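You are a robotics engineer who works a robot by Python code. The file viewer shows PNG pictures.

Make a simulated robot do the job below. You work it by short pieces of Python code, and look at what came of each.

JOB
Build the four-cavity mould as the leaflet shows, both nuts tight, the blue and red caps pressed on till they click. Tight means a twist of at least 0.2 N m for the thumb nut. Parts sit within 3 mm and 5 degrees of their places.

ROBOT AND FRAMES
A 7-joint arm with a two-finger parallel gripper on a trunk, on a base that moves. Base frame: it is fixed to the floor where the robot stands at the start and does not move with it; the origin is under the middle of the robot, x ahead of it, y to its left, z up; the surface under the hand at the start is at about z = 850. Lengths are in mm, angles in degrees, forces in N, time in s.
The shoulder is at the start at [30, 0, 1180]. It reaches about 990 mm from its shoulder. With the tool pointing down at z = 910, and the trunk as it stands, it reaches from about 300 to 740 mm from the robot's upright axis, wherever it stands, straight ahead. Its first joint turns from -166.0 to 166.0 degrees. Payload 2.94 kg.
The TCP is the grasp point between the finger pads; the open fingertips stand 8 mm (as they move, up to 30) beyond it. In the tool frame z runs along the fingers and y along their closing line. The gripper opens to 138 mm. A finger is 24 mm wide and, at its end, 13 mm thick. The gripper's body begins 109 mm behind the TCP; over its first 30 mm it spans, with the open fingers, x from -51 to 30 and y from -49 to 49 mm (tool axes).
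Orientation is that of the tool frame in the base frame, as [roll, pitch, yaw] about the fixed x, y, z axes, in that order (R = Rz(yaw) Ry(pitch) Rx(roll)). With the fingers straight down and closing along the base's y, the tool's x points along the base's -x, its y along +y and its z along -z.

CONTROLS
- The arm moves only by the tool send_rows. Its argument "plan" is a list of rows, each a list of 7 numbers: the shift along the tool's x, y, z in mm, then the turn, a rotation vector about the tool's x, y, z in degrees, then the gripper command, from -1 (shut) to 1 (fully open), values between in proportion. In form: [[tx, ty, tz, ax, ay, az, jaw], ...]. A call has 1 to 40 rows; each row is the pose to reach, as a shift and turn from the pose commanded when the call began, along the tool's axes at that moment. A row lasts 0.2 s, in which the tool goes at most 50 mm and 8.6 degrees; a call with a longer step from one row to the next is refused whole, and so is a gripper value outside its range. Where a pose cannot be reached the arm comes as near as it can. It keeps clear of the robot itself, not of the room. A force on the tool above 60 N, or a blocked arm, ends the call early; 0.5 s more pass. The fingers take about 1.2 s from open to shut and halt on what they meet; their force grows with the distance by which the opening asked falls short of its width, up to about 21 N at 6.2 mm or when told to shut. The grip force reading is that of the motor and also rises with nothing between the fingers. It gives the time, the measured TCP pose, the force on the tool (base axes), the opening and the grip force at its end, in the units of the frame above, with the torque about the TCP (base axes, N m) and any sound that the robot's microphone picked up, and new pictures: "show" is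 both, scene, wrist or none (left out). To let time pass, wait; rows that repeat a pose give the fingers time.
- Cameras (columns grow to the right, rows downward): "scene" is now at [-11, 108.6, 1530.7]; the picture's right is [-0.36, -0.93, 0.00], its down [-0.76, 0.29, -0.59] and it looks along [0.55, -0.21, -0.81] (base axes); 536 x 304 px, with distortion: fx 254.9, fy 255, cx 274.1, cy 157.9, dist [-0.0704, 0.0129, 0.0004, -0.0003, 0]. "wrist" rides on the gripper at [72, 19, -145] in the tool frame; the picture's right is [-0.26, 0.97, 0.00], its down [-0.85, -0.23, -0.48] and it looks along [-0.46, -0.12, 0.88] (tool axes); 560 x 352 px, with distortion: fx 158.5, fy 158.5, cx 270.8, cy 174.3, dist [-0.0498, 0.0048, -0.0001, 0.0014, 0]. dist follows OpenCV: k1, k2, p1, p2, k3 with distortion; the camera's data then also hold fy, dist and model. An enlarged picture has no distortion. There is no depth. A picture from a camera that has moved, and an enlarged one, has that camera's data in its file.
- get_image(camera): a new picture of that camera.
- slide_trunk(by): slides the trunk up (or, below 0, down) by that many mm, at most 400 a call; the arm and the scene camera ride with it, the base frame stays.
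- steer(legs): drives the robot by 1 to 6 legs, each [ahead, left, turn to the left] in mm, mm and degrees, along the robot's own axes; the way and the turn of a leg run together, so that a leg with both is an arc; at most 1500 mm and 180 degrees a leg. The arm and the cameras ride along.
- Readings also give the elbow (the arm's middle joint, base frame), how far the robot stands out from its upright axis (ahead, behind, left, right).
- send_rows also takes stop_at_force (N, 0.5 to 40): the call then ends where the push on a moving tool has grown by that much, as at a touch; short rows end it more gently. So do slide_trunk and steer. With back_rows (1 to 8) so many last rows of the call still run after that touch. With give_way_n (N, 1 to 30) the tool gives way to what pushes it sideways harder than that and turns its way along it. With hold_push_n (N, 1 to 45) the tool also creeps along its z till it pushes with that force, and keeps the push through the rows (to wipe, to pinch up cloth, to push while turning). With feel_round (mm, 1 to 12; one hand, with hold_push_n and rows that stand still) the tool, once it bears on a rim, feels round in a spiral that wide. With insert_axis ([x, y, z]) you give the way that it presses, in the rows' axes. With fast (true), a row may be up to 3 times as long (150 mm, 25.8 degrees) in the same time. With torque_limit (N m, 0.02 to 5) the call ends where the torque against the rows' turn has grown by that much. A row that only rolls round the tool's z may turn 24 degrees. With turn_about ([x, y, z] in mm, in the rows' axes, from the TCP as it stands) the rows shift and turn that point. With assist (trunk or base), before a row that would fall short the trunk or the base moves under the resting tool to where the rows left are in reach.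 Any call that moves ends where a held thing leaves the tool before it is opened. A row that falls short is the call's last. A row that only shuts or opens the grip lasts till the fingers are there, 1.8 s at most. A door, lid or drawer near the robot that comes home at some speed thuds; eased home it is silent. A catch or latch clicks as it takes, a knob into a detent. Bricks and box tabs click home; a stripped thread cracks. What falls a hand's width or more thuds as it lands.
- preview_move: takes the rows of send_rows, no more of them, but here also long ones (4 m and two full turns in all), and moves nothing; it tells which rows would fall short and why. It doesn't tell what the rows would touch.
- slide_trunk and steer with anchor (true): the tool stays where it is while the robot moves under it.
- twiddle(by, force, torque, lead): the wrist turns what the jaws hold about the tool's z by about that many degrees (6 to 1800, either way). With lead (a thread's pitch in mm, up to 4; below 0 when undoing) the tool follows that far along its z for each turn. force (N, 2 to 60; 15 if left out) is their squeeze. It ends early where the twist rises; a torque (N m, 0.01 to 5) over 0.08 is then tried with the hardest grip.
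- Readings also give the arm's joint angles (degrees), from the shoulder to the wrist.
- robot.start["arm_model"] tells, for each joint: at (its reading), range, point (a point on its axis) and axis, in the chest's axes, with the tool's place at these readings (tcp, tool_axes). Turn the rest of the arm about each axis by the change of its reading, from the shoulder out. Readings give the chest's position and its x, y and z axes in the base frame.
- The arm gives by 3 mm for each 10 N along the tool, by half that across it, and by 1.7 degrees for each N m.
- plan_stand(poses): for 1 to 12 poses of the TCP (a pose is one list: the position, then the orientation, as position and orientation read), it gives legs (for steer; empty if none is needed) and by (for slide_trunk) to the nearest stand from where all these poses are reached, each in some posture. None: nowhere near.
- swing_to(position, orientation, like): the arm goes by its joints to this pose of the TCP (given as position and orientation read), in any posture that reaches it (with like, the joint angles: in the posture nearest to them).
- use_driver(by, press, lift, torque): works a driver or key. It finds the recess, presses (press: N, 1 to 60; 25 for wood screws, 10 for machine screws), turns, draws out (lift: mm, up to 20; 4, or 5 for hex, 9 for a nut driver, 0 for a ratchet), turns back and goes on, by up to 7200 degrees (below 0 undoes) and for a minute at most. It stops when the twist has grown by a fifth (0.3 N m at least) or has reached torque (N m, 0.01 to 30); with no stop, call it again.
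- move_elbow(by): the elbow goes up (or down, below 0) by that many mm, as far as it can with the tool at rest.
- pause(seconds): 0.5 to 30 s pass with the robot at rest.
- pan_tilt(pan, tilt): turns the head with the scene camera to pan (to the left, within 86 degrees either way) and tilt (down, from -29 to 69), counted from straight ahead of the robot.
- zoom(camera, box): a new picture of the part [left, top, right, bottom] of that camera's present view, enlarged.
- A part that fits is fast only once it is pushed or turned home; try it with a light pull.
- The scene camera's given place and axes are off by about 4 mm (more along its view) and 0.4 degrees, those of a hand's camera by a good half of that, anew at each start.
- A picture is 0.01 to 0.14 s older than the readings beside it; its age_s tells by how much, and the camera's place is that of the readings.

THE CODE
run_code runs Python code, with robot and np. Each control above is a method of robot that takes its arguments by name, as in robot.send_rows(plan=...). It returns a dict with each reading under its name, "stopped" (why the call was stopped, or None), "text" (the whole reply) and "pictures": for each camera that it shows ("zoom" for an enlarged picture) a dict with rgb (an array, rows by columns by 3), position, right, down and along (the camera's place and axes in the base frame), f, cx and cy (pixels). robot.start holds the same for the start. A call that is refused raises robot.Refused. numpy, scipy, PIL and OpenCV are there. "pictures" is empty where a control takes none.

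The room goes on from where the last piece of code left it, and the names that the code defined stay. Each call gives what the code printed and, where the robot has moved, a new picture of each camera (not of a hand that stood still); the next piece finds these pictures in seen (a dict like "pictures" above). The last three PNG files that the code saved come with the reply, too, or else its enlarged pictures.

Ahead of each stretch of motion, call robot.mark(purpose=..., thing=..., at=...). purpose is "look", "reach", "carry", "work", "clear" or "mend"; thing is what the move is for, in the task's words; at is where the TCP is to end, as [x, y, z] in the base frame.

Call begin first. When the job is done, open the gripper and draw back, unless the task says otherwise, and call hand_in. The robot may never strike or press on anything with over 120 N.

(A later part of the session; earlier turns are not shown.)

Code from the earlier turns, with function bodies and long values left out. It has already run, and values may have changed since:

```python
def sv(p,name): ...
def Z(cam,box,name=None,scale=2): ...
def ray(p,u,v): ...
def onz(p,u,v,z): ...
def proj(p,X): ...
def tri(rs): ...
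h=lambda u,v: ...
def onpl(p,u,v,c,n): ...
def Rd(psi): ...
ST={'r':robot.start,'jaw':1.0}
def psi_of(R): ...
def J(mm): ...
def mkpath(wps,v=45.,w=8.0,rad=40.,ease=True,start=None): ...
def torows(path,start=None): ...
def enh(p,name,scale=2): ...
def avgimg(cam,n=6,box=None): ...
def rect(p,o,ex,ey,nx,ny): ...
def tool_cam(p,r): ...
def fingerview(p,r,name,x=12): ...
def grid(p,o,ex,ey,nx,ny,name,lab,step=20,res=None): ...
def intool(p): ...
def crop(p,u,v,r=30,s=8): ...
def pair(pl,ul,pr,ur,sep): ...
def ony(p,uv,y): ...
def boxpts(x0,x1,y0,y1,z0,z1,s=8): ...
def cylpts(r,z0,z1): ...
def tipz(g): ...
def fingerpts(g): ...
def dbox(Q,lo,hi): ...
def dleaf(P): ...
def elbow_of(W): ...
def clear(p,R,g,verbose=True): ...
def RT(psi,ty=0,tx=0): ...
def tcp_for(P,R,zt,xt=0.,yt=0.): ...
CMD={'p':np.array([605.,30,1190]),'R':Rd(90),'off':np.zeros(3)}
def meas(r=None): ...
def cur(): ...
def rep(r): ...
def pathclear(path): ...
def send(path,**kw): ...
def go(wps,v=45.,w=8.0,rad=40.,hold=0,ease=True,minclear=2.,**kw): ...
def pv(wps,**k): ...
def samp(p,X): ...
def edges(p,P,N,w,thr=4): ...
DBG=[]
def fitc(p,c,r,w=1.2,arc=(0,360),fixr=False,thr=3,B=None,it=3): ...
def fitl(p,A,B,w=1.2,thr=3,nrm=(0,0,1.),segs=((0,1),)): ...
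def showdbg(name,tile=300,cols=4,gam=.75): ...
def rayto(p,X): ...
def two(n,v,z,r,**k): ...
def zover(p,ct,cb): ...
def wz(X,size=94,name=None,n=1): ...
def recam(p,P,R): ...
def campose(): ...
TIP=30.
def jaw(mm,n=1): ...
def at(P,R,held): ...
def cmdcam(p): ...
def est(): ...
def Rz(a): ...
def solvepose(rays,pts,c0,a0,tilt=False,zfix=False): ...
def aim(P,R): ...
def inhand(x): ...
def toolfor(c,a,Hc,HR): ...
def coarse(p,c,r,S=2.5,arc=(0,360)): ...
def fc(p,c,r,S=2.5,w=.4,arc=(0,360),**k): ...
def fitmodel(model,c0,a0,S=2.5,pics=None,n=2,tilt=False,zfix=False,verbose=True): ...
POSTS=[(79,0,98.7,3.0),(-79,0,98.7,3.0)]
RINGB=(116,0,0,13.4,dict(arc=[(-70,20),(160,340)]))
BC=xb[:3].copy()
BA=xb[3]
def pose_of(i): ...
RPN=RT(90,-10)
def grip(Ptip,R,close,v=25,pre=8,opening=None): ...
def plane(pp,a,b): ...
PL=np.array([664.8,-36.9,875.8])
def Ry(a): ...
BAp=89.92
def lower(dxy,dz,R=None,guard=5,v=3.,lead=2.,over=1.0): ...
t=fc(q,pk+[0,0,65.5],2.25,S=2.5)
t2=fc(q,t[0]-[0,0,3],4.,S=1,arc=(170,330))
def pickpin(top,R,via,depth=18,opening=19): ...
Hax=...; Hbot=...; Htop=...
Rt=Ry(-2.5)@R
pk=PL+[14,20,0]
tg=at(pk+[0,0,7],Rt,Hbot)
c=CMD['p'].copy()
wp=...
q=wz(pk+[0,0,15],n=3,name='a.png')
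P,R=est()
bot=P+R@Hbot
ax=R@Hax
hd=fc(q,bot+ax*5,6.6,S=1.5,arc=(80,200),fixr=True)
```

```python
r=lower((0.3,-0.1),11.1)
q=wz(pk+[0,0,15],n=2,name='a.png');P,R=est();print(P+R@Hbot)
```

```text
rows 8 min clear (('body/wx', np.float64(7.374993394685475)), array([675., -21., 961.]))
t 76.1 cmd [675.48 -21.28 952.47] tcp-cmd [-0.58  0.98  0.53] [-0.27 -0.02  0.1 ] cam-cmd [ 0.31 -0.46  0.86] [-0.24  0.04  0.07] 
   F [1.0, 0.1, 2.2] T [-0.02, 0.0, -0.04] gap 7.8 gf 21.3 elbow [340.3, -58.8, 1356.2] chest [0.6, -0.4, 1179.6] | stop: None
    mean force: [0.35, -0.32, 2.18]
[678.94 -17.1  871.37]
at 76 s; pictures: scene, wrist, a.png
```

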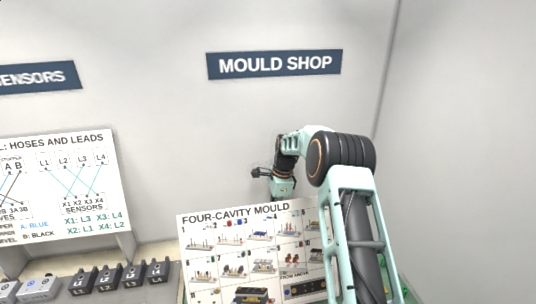

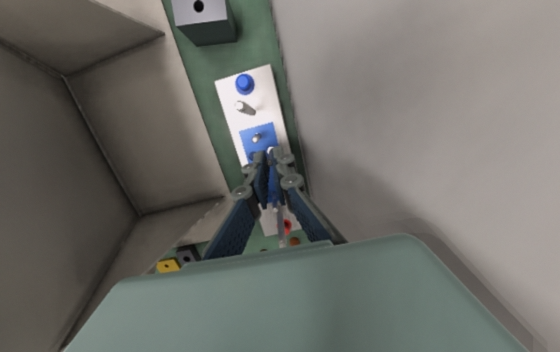

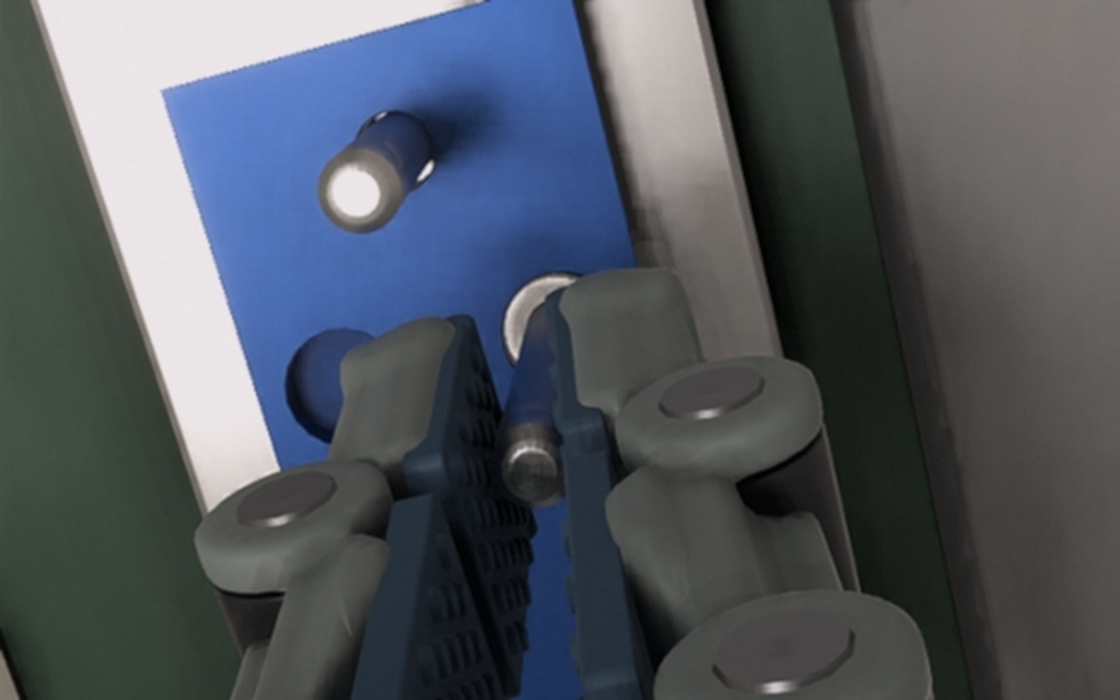

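```python
robot.mark(purpose='clear',thing='ejector pin 2',at=[675,-25,1030])
r=go([(CMD['p']+[0.5,0,0.8],CMD['R'],None,2),(CMD['p']+[0.5,0,0.8],CMD['R'],18)],ease=False,rad=0,hold=2)
q=wz(pk+[0,0,30],n=1,name='b.png')
t=fc(q,pk+[0,0,65.5],2.25,S=2.5);print('pin 2 top',t);DBG.clear()
assert np.linalg.norm(t[0][:2]-pk[:2])<2.2
R150=Rd(150)
c=CMD['p'].copy()
Htop,Hbot,Hax=pickpin((458.7,-256.2,922.5),R150,[((c[0]-1,c[1]-3,1030),CMD['R'],None),((610,-225,1040),Rd(120),None),((480,-256,1025),R150,None)],depth=13.5)
print(Htop,Hbot)
```

```text
rows 4 min clear (('body/wx', np.float64(6.874993394685475)), array([676., -21., 953.]))
t 77.3 cmd [675.98 -21.28 953.27] tcp-cmd [-0.38 -0.12 -1.17] [-0.27 -0.02  0.1 ] cam-cmd [ 0.89 -0.09 -0.69] [-0.19  0.02 -0.05] 
   F [0.7, -0.6, 0.3] T [0.06, 0.01, -0.03] gap 17.9 gf 0.0 elbow [342.6, -62.6, 1355.6] chest [0.8, -0.4, 1179.6] | stop: None
    mean force: [-0.03, -0.13, 0.23]
pin 2 top (array([678.47, -17.57, 941.3 ]), 2.461246203555716, 'n76/90 mad0.07')
rows 17 min clear (('body/wx', np.float64(7.008215968925128)), array([676., -22., 963.]))
t 80.8 cmd [ 458.7 -256.2  939.5] tcp-cmd [ 0.1  0.3 -0.9] [-0.19 -0.12 -0.  ] cam-cmd [ 0.43  0.47 -1.97] [-0.1  -0.04 -0.15] 
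   F [0.7, -0.2, -0.4] T [-0.02, -0.02, -0.04] gap 17.9 gf 0.0 elbow [208.8, -169.0, 1443.5] chest [0.1, -0.7, 1179.0] | stop: None
t 81.6 cmd [ 458.7 -256.2  939.5] tcp-cmd [ 0.   0.3 -0.8] [-0.19 -0.12 -0.  ] cam-cmd [ 0.39  0.5  -1.83] [-0.12 -0.07 -0.15] 
   F [-0.3, -0.2, 0.2] T [0.0, -0.01, 0.0] gap 7.9 gf 20.8 elbow [208.8, -169.0, 1443.5] chest [0.0, -0.6, 1179.0] | stop: None
    mean force: [-0.3, -0.11, 0.04]
top (array([ 459.31, -256.51,  922.5 ]), 2.518536245717315, 'n75/90 mad0.09')
[-0.67 -0.38 15.69] [-0.48 -0.28 86.19]
at 82 s; pictures: scene, wrist, b.png, a.png
```

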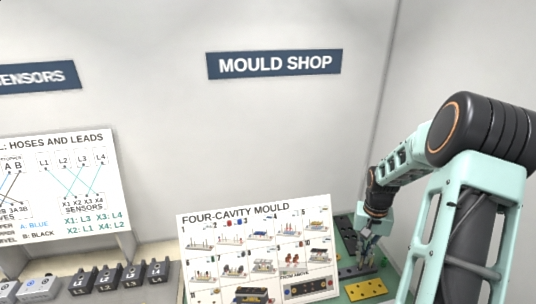

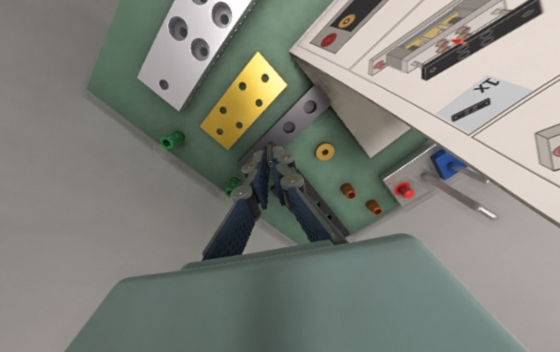

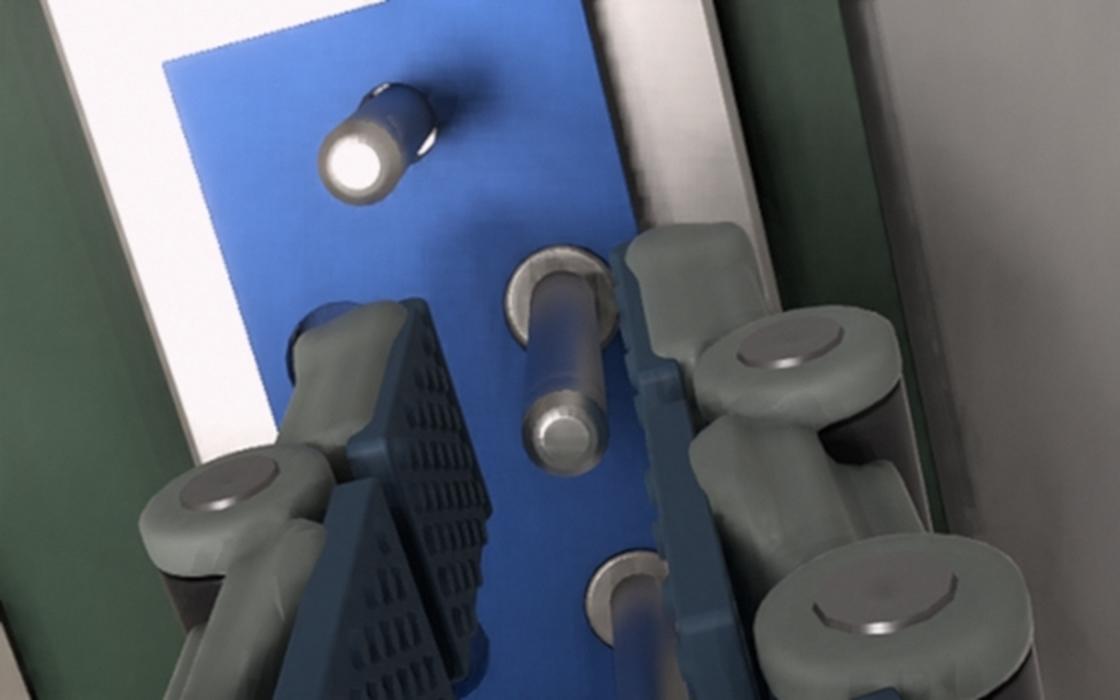

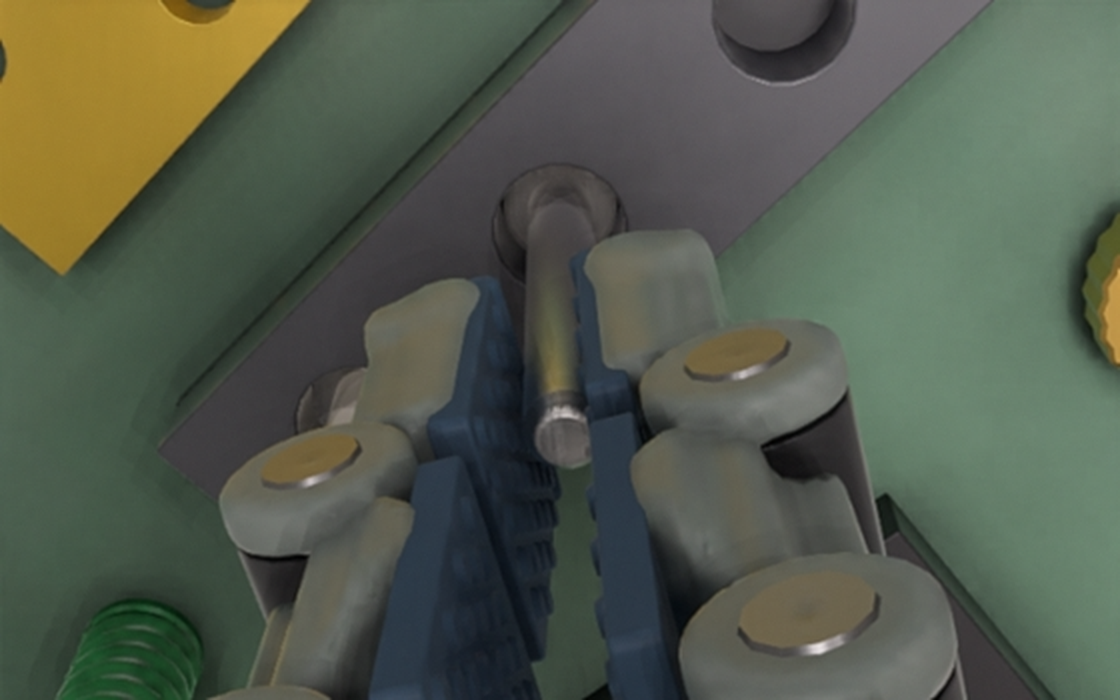

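```python
YEL=[(46,0,0,4.75),(-46,0,0,4.75),(20,14,0,4.75),(20,-14,0,4.75),(-20,14,0,4.75),(-20,-14,0,4.75)]
xy,_,_=fitmodel(YEL,(396,-244,857),90,S=4,n=1);DBG.clear()
K11={'s1':wz((354,-342,880),name='b.png'),'s2':wz((464,-346,880),name='c.png')}
P,R=est();Rt=CMD['R'].copy()
pk=PL+[-14,-20,0]
tg=at(pk+[0,0,7],R,Hbot)
robot.mark(purpose='carry',thing='ejector pin 3',at=list(map(float,tg-[0,0,12])))
c=CMD['p'].copy()
wp=[(c+[0,0,30],Rt,None,20),((480,-250,1035),Rt,None),((620,-215,1080),Rt,None),((tg[0],tg[1],1085),Rt,None),(tg,Rt,None,30)]
r=go(wp,rad=35)
q=wz(pk+[0,0,15],n=3,name='a.png')
```

```text
(46, 0, 0) [ 395.01 -200.99  857.  ] 4.83 n90/90 mad0.02
   (-46, 0, 0) [ 395.14 -292.43  857.  ] 4.76 n90/90 mad0.02
   (20, 14, 0) [ 381.14 -226.85  857.  ] 4.81 n90/90 mad0.02
   (20, -14, 0) [ 408.95 -226.84  857.  ] 4.81 n90/90 mad0.01
   (-20, 14, 0) [ 381.24 -266.62  857.  ] 4.77 n90/90 mad0.02
   (-20, -14, 0) [ 409.05 -266.59  857.  ] 4.77 n90/90 mad0.02
 pose [ 395.   -246.98  855.63   90.09    0.     -0.  ] res 0.03
rows 16 min clear (('cam/leaf', np.float64(14.844777914168295)), array([650., -56., 976.]))
t 85.3 cmd [650.39 -56.19 968.99] tcp-cmd [ 0.41 -1.21 -0.59] [-0.19 -0.12 -0.  ] cam-cmd [ 0.85 -0.43 -0.35] [-0.2  -0.05 -0.17] 
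   F [0.2, -0.2, -0.7] T [0.02, -0.03, 0.03] gap 7.9 gf 20.5 elbow [324.3, -75.3, 1373.6] chest [0.0, -0.6, 1178.9] | stop: None
at 85 s; pictures: scene, wrist, b.png, c.png, a.png
```

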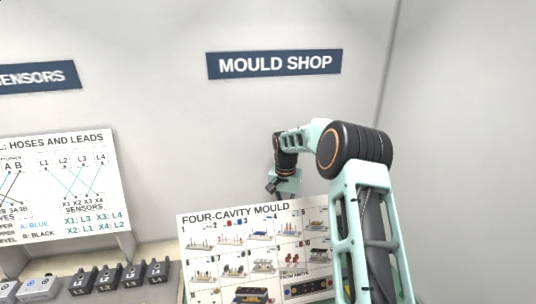

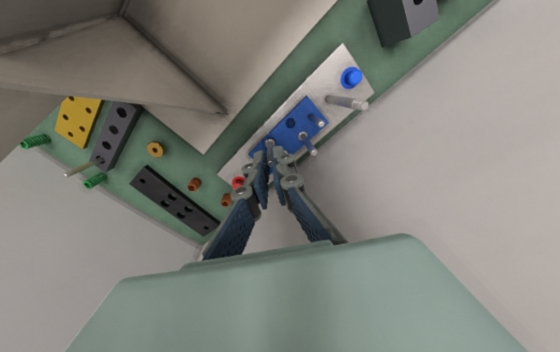

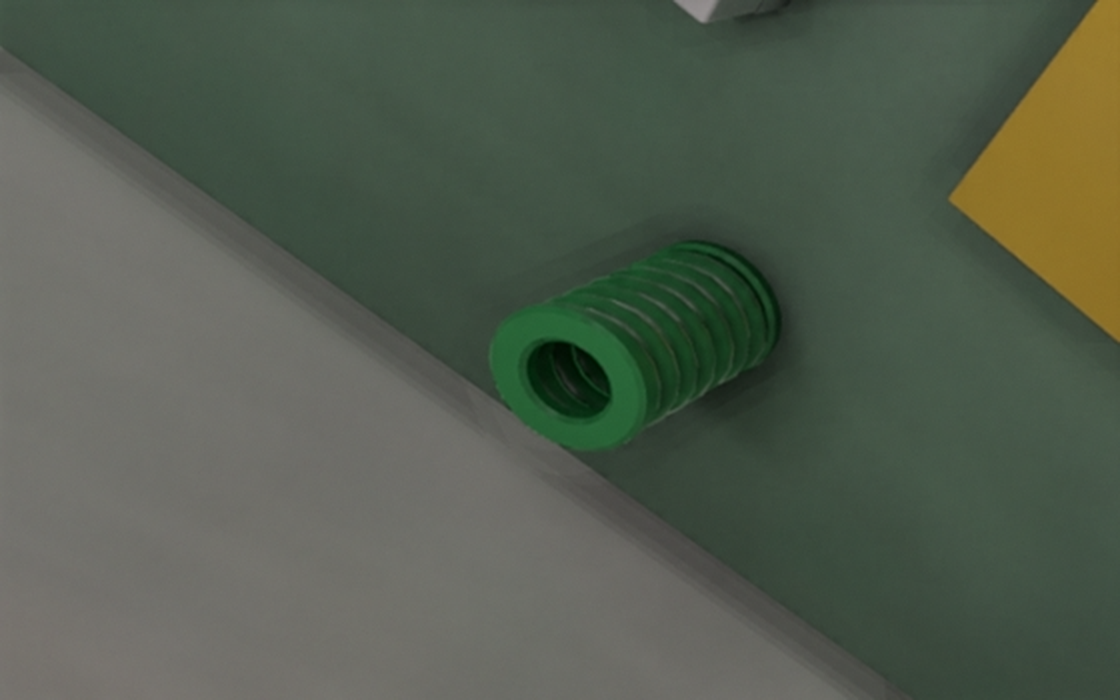

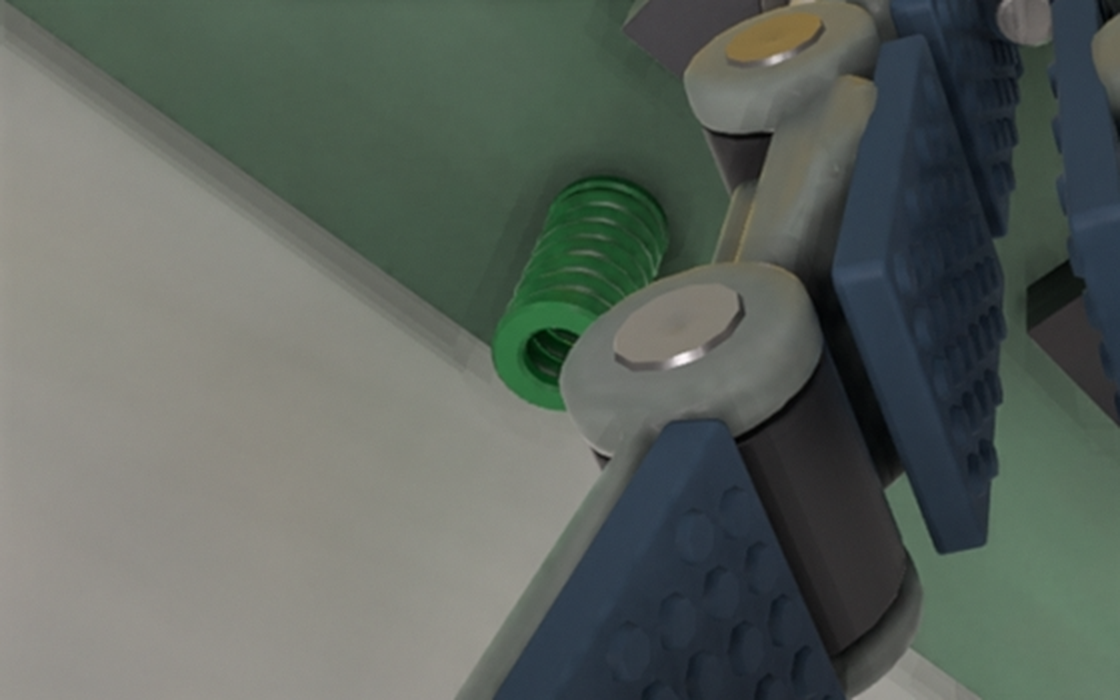

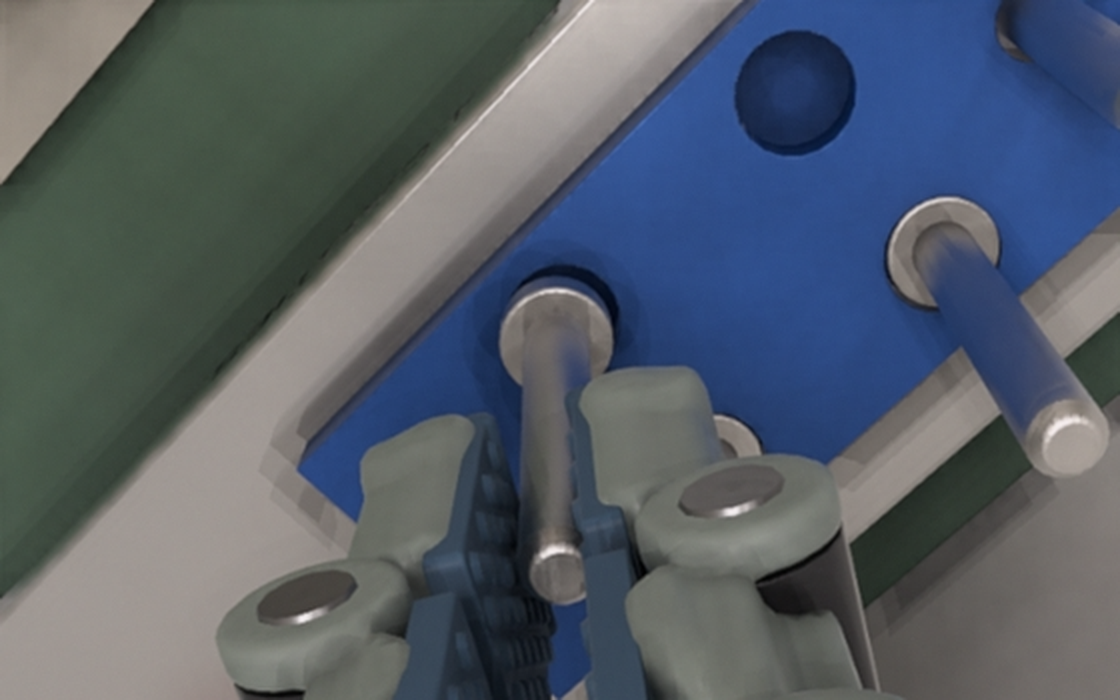

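```python
xp,_,_=fitmodel([(20,14,0,7.45),(20,-14,0,7.45,dict(arc=(60,290),S=1.2)),(-20,14,0,7.45,dict(arc=(50,190),S=1.2))],PL,BAp)
pk=xp[:3]+Rz(xp[3])@[-20,14,0]
P,R=est();bot=P+R@Hbot;ax=R@Hax
hd=fc(q,bot+ax*4.3,6.9,S=1.5,arc=[(40,90),(220,280)]);print('pred head top',bot+ax*4.3,hd,'bottom',bot,'pocket',pk)
hd2=fc(q,bot+ax*4.3,6.7,S=1.5,arc=(40,280));print(hd2)
print('pin2 top',fc(q,pk+[28,40,65.5],2.3,S=2.5))
showdbg('b.png')
```

```text
(20, 14, 0) [651.49 -17.02 875.8 ] 7.39 n90/90 mad0.02
   (20, -14, 0) [679.61 -16.97 875.8 ] 7.34 n51/58 mad0.10
   (-20, 14, 0) [651.27 -57.08 875.8 ] 7.37 n35/35 mad0.02
 pose [665.19 -36.94 876.75  89.78   0.    -0.  ] res 0.08
pred head top [651.42 -57.78 886.63] (array([650.38, -57.32, 886.63]), 7.057769490242044, 'n28/28 mad0.03') bottom [651.42 -57.78 882.33] pocket [651.11 -56.89 876.75]
(array([650.45, -57.35, 886.63]), 7.052307350366778, 'n60/60 mad0.02')
pin2 top (array([679.55, -16.75, 942.25]), 2.5932103979164998, 'n73/90 mad0.07')
at 85 s; pictures: b.png
```

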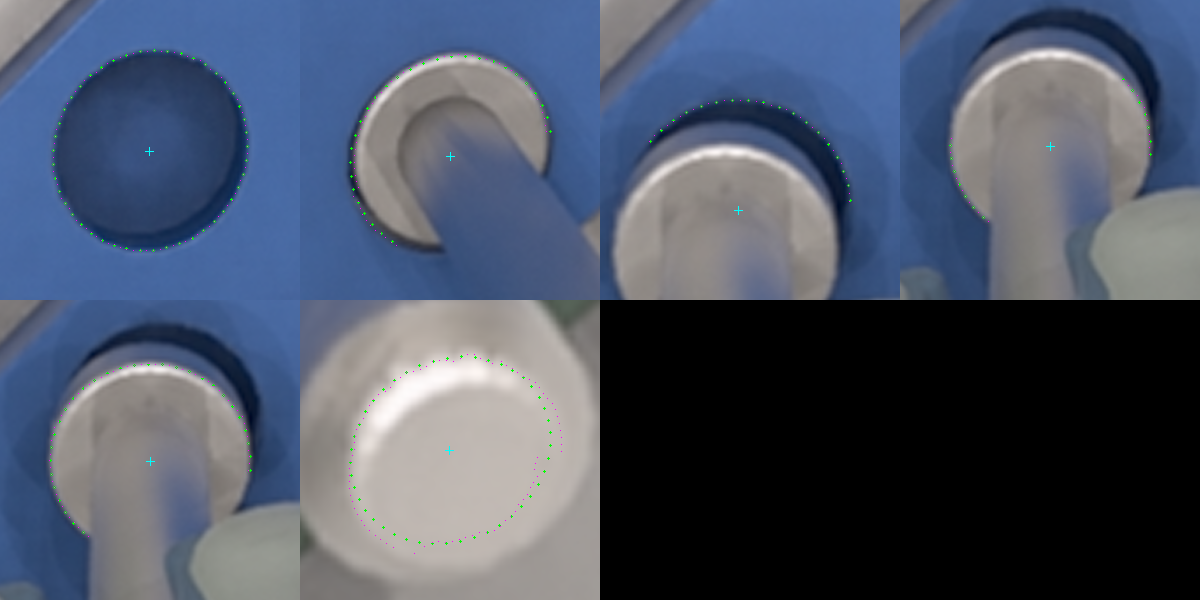

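```python
r=lower((0.8,0.3),10.9)
q=wz(pk+[0,0,15],n=2,name='a.png');P,R=est();print(P+R@Hbot)
```

```text
rows 8 min clear (('cam/leaf', np.float64(15.448065734028004)), array([651., -56., 967.]))
t 87.0 cmd [651.19 -55.89 957.09] tcp-cmd [-0.59  0.19 -0.59] [-0.24 -0.21 -0.  ] cam-cmd [1.64 1.67 0.29] [-0.14 -0.27 -0.01] 
   F [-0.2, -0.6, 1.4] T [-0.02, -0.05, -0.01] gap 7.9 gf 20.9 elbow [330.2, -73.5, 1365.7] chest [-0.1, -0.6, 1178.9] | stop: None
    mean force: [0.0, -0.48, 1.0]
[652.35 -55.72 870.76]
at 87 s; pictures: scene, wrist, a.png
```

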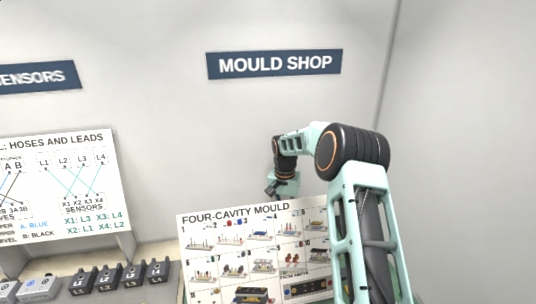

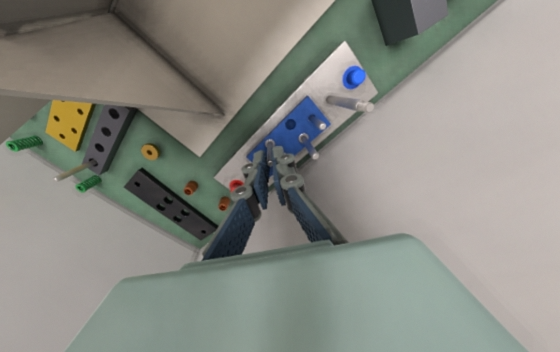

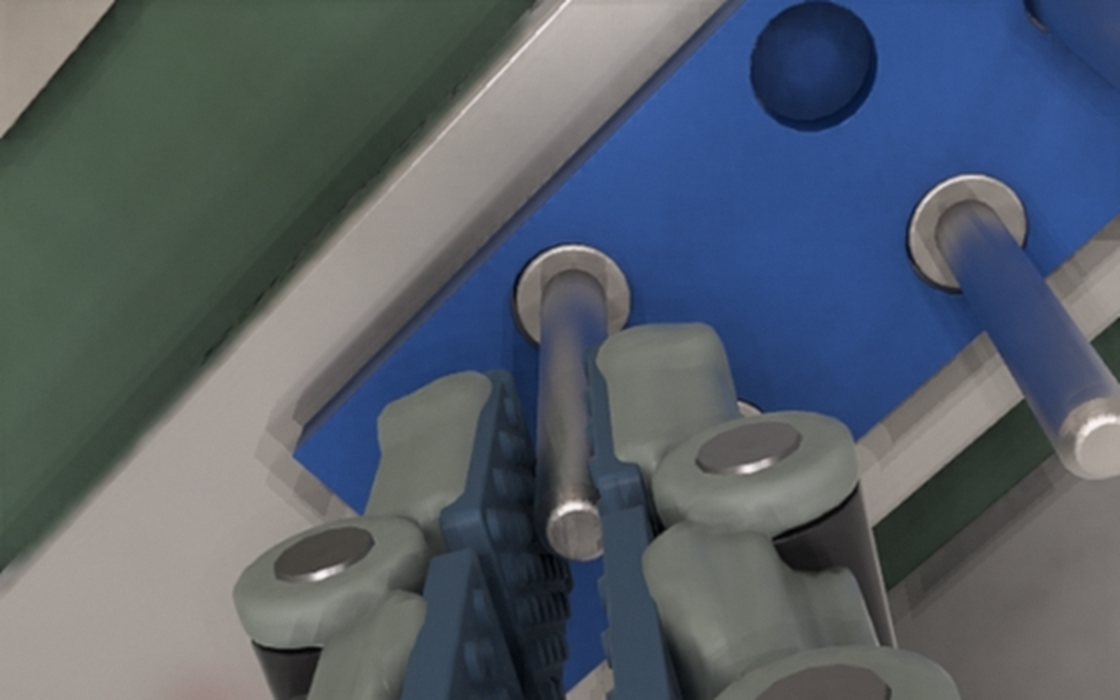

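```python
robot.mark(purpose='clear',thing='ejector pin 3',at=[651,-56,1030])
r=jaw(16)
c=CMD['p'].copy()
Htop,Hbot,Hax=pickpin((458.9,-292.3,922.5),R150,[((c[0],c[1],1030),CMD['R'],None),((625,-225,1040),R150,None),((480,-290,1020),R150,None)],depth=13,opening=17)
print(Htop,Hbot)
assert ST['r']['finger_gap']>7
K12={'s1':wz((354,-342,880)),'s2':wz((464,-346,880),name='c.png')}
P,R=est();Rt=CMD['R'].copy()
pk=PL+[-14,20,0]
tg=at(pk+[0,0,7],R,Hbot)
robot.mark(purpose='carry',thing='ejector pin 4',at=list(map(float,tg-[0,0,12])))
c=CMD['p'].copy()
wp=[(c+[0,0,30],Rt,None,20),((485,-280,1035),Rt,None),((620,-215,1080),Rt,None),((tg[0],tg[1],1085),Rt,None),(tg,Rt,None,30)]
r=go(wp,rad=35)
q=wz(pk+[0,0,15],n=3,name='b.png')
```

```text
t 87.6 cmd [651.19 -55.89 957.09] tcp-cmd [-0.49  0.29 -1.49] [-0.24 -0.21 -0.  ] cam-cmd [ 0.47  1.27 -0.77] [-0.18 -0.17 -0.24] 
   F [0.8, -0.5, -0.6] T [-0.02, 0.02, -0.01] gap 15.8 gf 0.1 elbow [330.2, -73.5, 1365.7] chest [0.0, -0.6, 1178.9] | stop: None
    mean force: [0.33, -0.23, 0.44]
rows 15 min clear (('cam/leaf', np.float64(15.672001410235586)), array([651., -56., 968.]))
t 90.8 cmd [ 458.9 -292.3  940. ] tcp-cmd [-0.2 -0.3  0. ] [-0.05 -0.09 -0.  ] cam-cmd [ 1.91 -0.11 -0.36] [-0.11  0.07 -0.08] 
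   F [-0.3, 1.7, 0.0] T [-0.05, -0.02, 0.01] gap 16.7 gf 0.1 elbow [209.5, -183.6, 1435.4] chest [-0.1, -0.6, 1178.9] | stop: None
t 91.6 cmd [ 458.9 -292.3  940. ] tcp-cmd [-0.1 -0.5  0. ] [-0.05 -0.09 -0.  ] cam-cmd [ 2.04 -0.23 -0.34] [-0.12  0.06 -0.08] 
   F [0.3, -0.5, 0.1] T [-0.01, 0.01, -0.02] gap 8.0 gf 20.8 elbow [209.5, -183.6, 1435.4] chest [0.0, -0.6, 1178.9] | stop: None
    mean force: [-0.15, -0.12, -0.05]
top (array([ 459.83, -293.1 ,  922.5 ]), 2.5609091372733443, 'n79/90 mad0.07')
[-0.17 -0.37 17.33] [-0.1  -0.29 87.83]
rows 17 min clear (('cam/leaf', np.float64(15.489550282454061)), array([651., -16., 977.]))
t 95.4 cmd [650.84 -16.47 970.63] tcp-cmd [-0.64  1.07 -1.23] [-0.05 -0.09 -0.  ] cam-cmd [ 0.74  0.16 -1.66] [-0.15 -0.04 -0.08] 
   F [-0.3, 0.4, 0.0] T [-0.02, -0.03, -0.02] gap 8.0 gf 20.1 elbow [329.1, -54.8, 1377.5] chest [0.0, -0.6, 1179.5] | stop: None
at 95 s; pictures: scene, wrist, a.png, c.png, b.png
```

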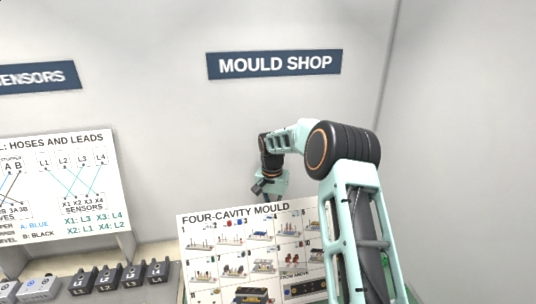

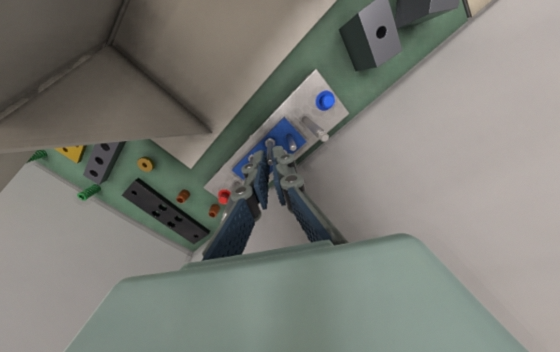

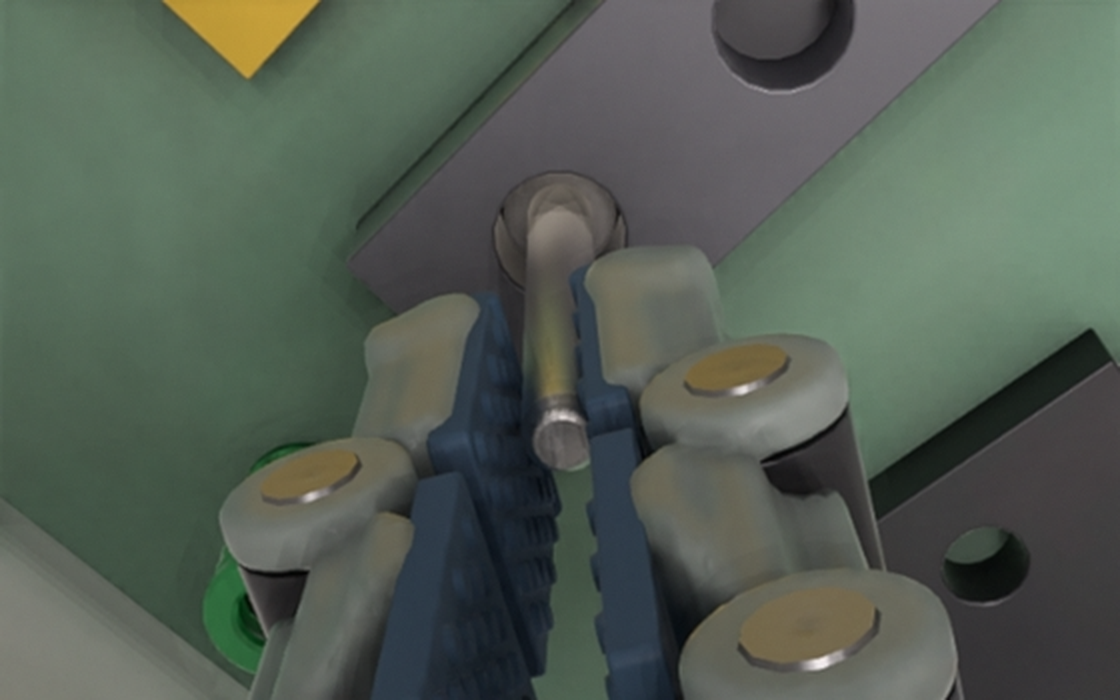

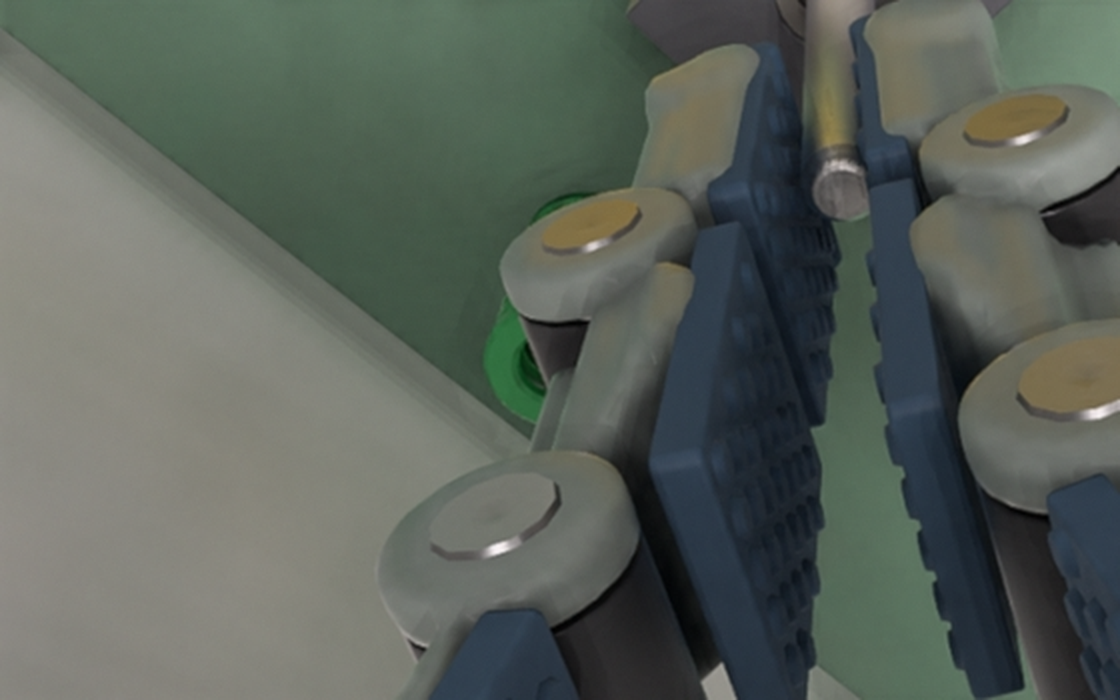

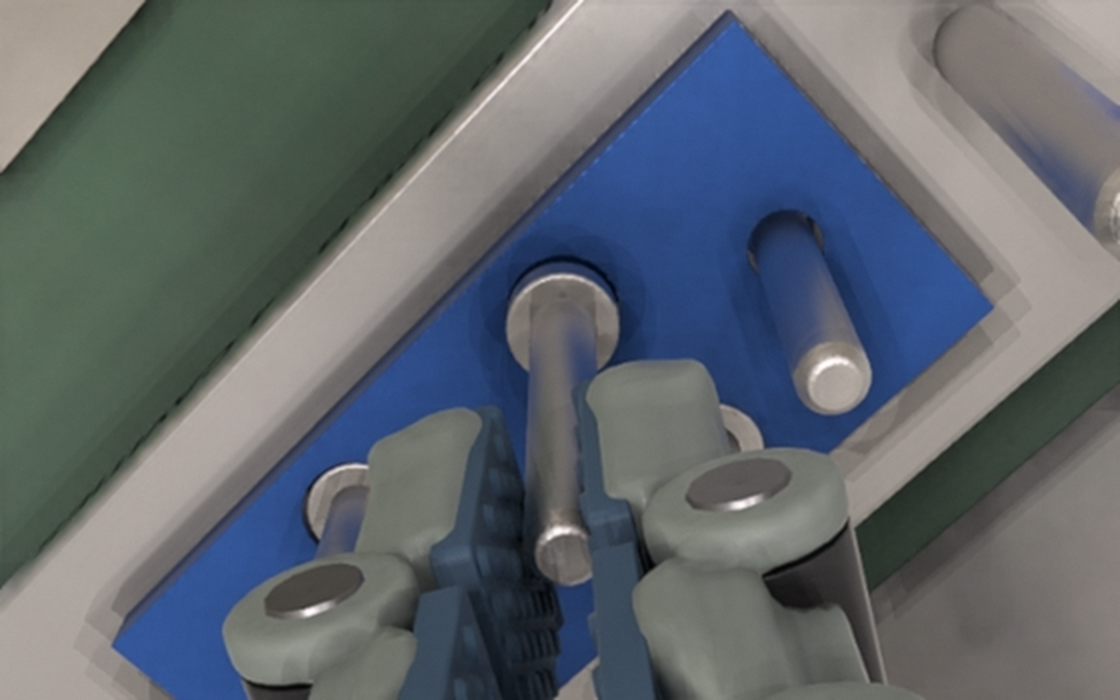

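```python
a1=fc(q,pk,7.38,S=1.5,arc=(75,190),fixr=True);a2=fc(q,pk+[0,-40,0],7.38,S=1.5,arc=(170,290),fixr=True)
P,R=est();bot=P+R@Hbot;ax=R@Hax
hd2=fc(q,bot+ax*4.3,7.05,S=1.5,arc=(40,280));print('pocket',a1,a2,'\nhead',hd2,'pred',bot)
print(fitl(q,(690,10,875.8),(690,22,875.8),w=2)[:2],fitl(q,(645,23.3,875.8),(685,23.3,875.8),w=2)[:2],fitl(q,(642,-96.7,875.8),(655,-96.7,875.8),w=2)[:2])
showdbg('b.png',cols=3)
```

```text
pocket (array([652.07, -18.  , 875.8 ]), 7.38, 'n29/29 mad0.02') (array([650.64, -55.69, 875.8 ]), 7.38, 'n27/30 mad0.03') 
head (array([649.86, -15.76, 885.66]), 7.0528678837827465, 'n60/60 mad0.02') pred [650.92 -16.31 881.36]
(array([689.8,  10. , 875.8]), array([689.59,  22.  , 875.8 ])) (array([645.  ,  23.71, 875.8 ]), array([685.  ,  23.45, 875.8 ])) (array([642.  , -96.19, 875.8 ]), array([655.  , -96.34, 875.8 ]))
at 95 s; pictures: b.png
```

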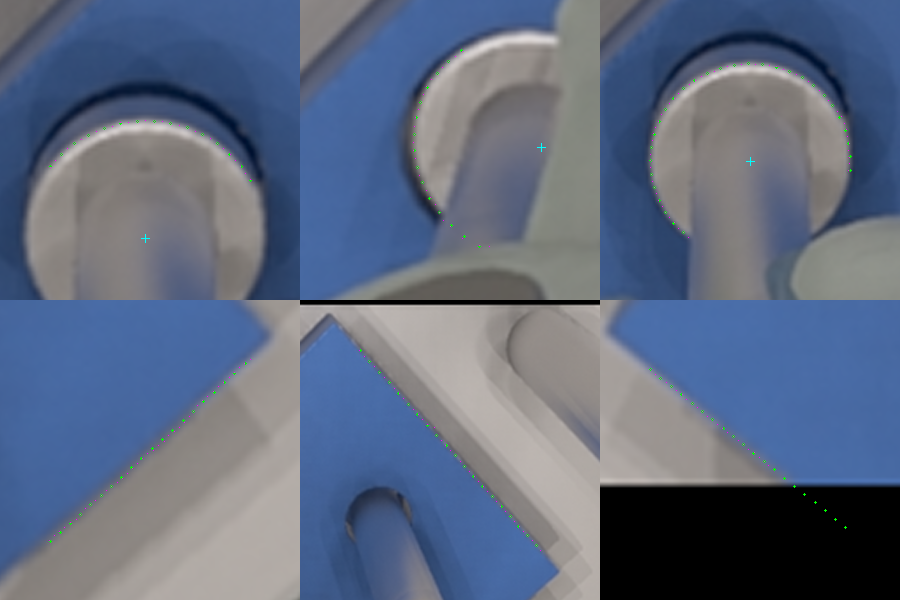

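```python
print(fitc(q,(650.75,-16.3,875.8),7.38,w=.45,arc=(85,185),fixr=True));DBG.clear()
r=lower((0.8,-0.5),10.4)
q=wz(pk+[0,0,15],n=2,name='a.png');P,R=est();print(P+R@Hbot)
```

```text
(array([650.4, -16.3, 875.8]), 7.38, 'n25/25 mad0.02')
rows 7 min clear (('rear/wx', np.float64(15.829563499444816)), array([652., -17., 966.]))
t 97.0 cmd [651.64 -16.97 959.23] tcp-cmd [ 0.26 -0.33 -1.13] [-0.05 -0.09 -0.  ] cam-cmd [ 1.25 -0.61 -1.4 ] [-0.14 -0.    0.04] 
   F [-0.6, 0.2, 0.9] T [-0.04, 0.05, -0.01] gap 8.0 gf 21.0 elbow [331.4, -57.3, 1369.0] chest [-0.1, -0.6, 1179.5] | stop: None
    mean force: [-0.45, 0.05, 0.56]
[652.4  -17.89 870.14]
at 97 s; pictures: scene, wrist, a.png
```

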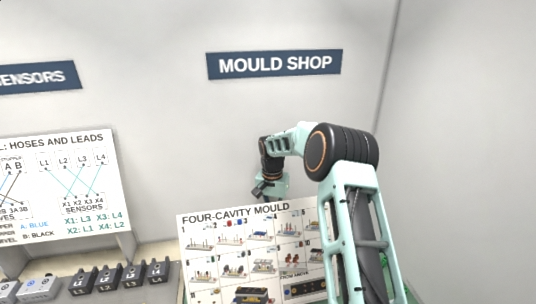

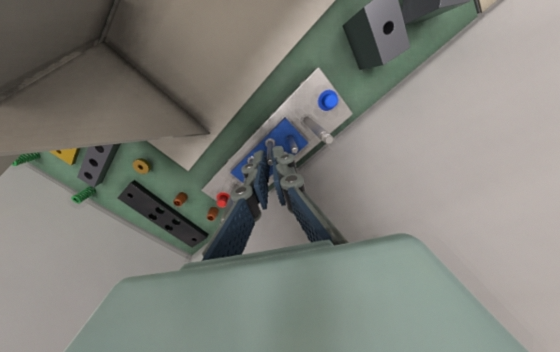

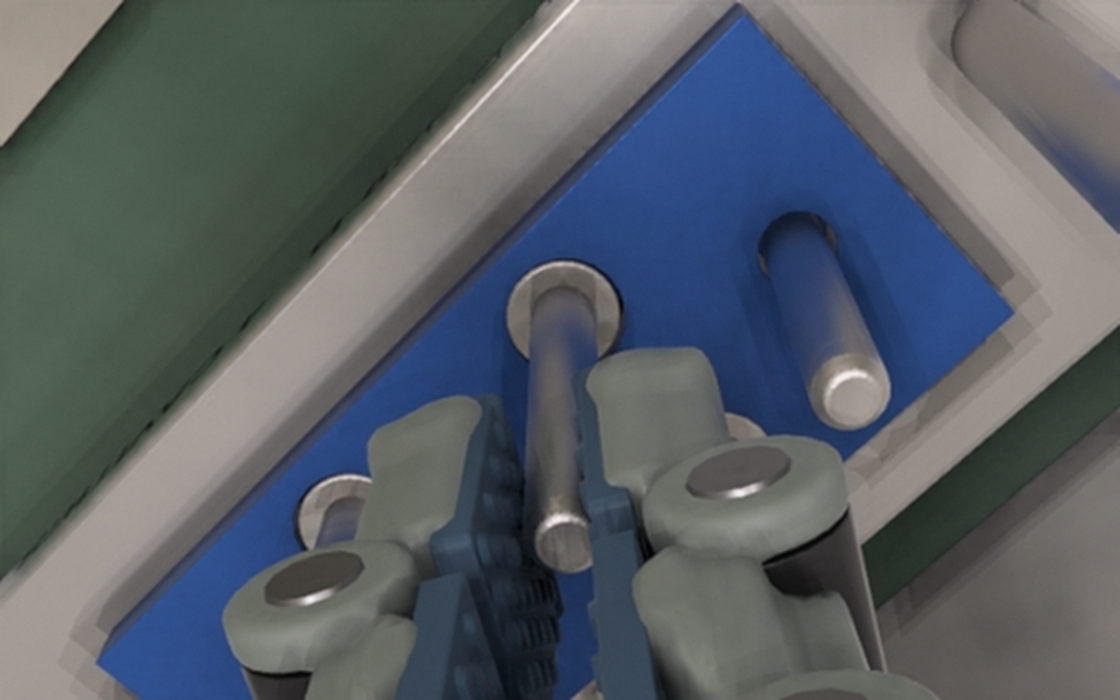

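```python
robot.mark(purpose='clear',thing='ejector pin 4',at=[651,-17,1030])
r=jaw(15)
c=CMD['p'].copy();R90=Rd(90)
robot.mark(purpose='reach',thing='yellow plate',at=[395,-247,879.5])
wp=[((c[0],c[1],1035),CMD['R'],None),((625,-235,1040),Rd(120),35),((420,-247,1020),R90,57),((395,-247,960),R90,None),((395,-247,897),R90,None,30)]
r=go(wp,rad=35)
xy,_,_=fitmodel(YEL,(395,-247,856),90,S=3)
q=wz(xy[:3],150,name='a.png')
X=xy[:3]+Rz(xy[3])@[-46,0,-8];qq=wz(X);print('under',fc(qq,X,4.8,arc=(220,320),fixr=True,S=1.5),X,qq['position']);showdbg('b.png')
```

```text
t 97.6 cmd [651.64 -16.97 959.23] tcp-cmd [ 0.26 -0.33 -1.13] [-0.05 -0.09 -0.  ] cam-cmd [ 1.15 -0.64 -1.39] [-0.15 -0.    0.04] 
   F [0.3, 0.5, 0.5] T [0.03, -0.02, 0.04] gap 14.8 gf 0.2 elbow [331.4, -57.3, 1369.0] chest [0.0, -0.6, 1179.5] | stop: None
    mean force: [-0.38, 0.1, 0.2]
rows 17 min clear (('rear/wx', np.float64(15.829563499444816)), array([652., -17., 969.]))
t 101.3 cmd [ 395. -247.  897.] tcp-cmd [ 0.4 -0.7 -1.7] [ 0.   0.1 -0.4] cam-cmd [ 1.24 -1.23 -1.28] [ 0.09  0.1  -0.4 ] 
   F [0.1, 0.0, -1.2] T [0.02, 0.02, 0.01] gap 56.8 gf 0.0 elbow [217.5, -143.7, 1450.5] chest [0.1, -0.6, 1179.3] | stop: None
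   (46, 0, 0) [ 395.72 -201.81  856.  ] 4.81 n90/90 mad0.02
   (-46, 0, 0) [ 395.66 -293.42  856.  ] 4.74 n90/90 mad0.02
   (20, 14, 0) [ 381.73 -227.63  856.  ] 4.8 n90/90 mad0.02
   (20, -14, 0) [ 409.59 -227.72  856.  ] 4.81 n90/90 mad0.02
   (-20, 14, 0) [ 381.71 -267.53  856.  ] 4.74 n90/90 mad0.02
   (-20, -14, 0) [ 409.58 -267.62  856.  ] 4.76 n90/90 mad0.02
 pose [ 395.59 -247.89  855.29   89.95    0.     -0.  ] res 0.07
under (array([ 395.59, -293.95,  847.29]), 4.8, 'n24/25 mad0.03') [ 395.55 -293.89  847.29] [ 415.55 -179.31 1036.53]
at 101 s; pictures: scene, wrist, a.png, b.png
```

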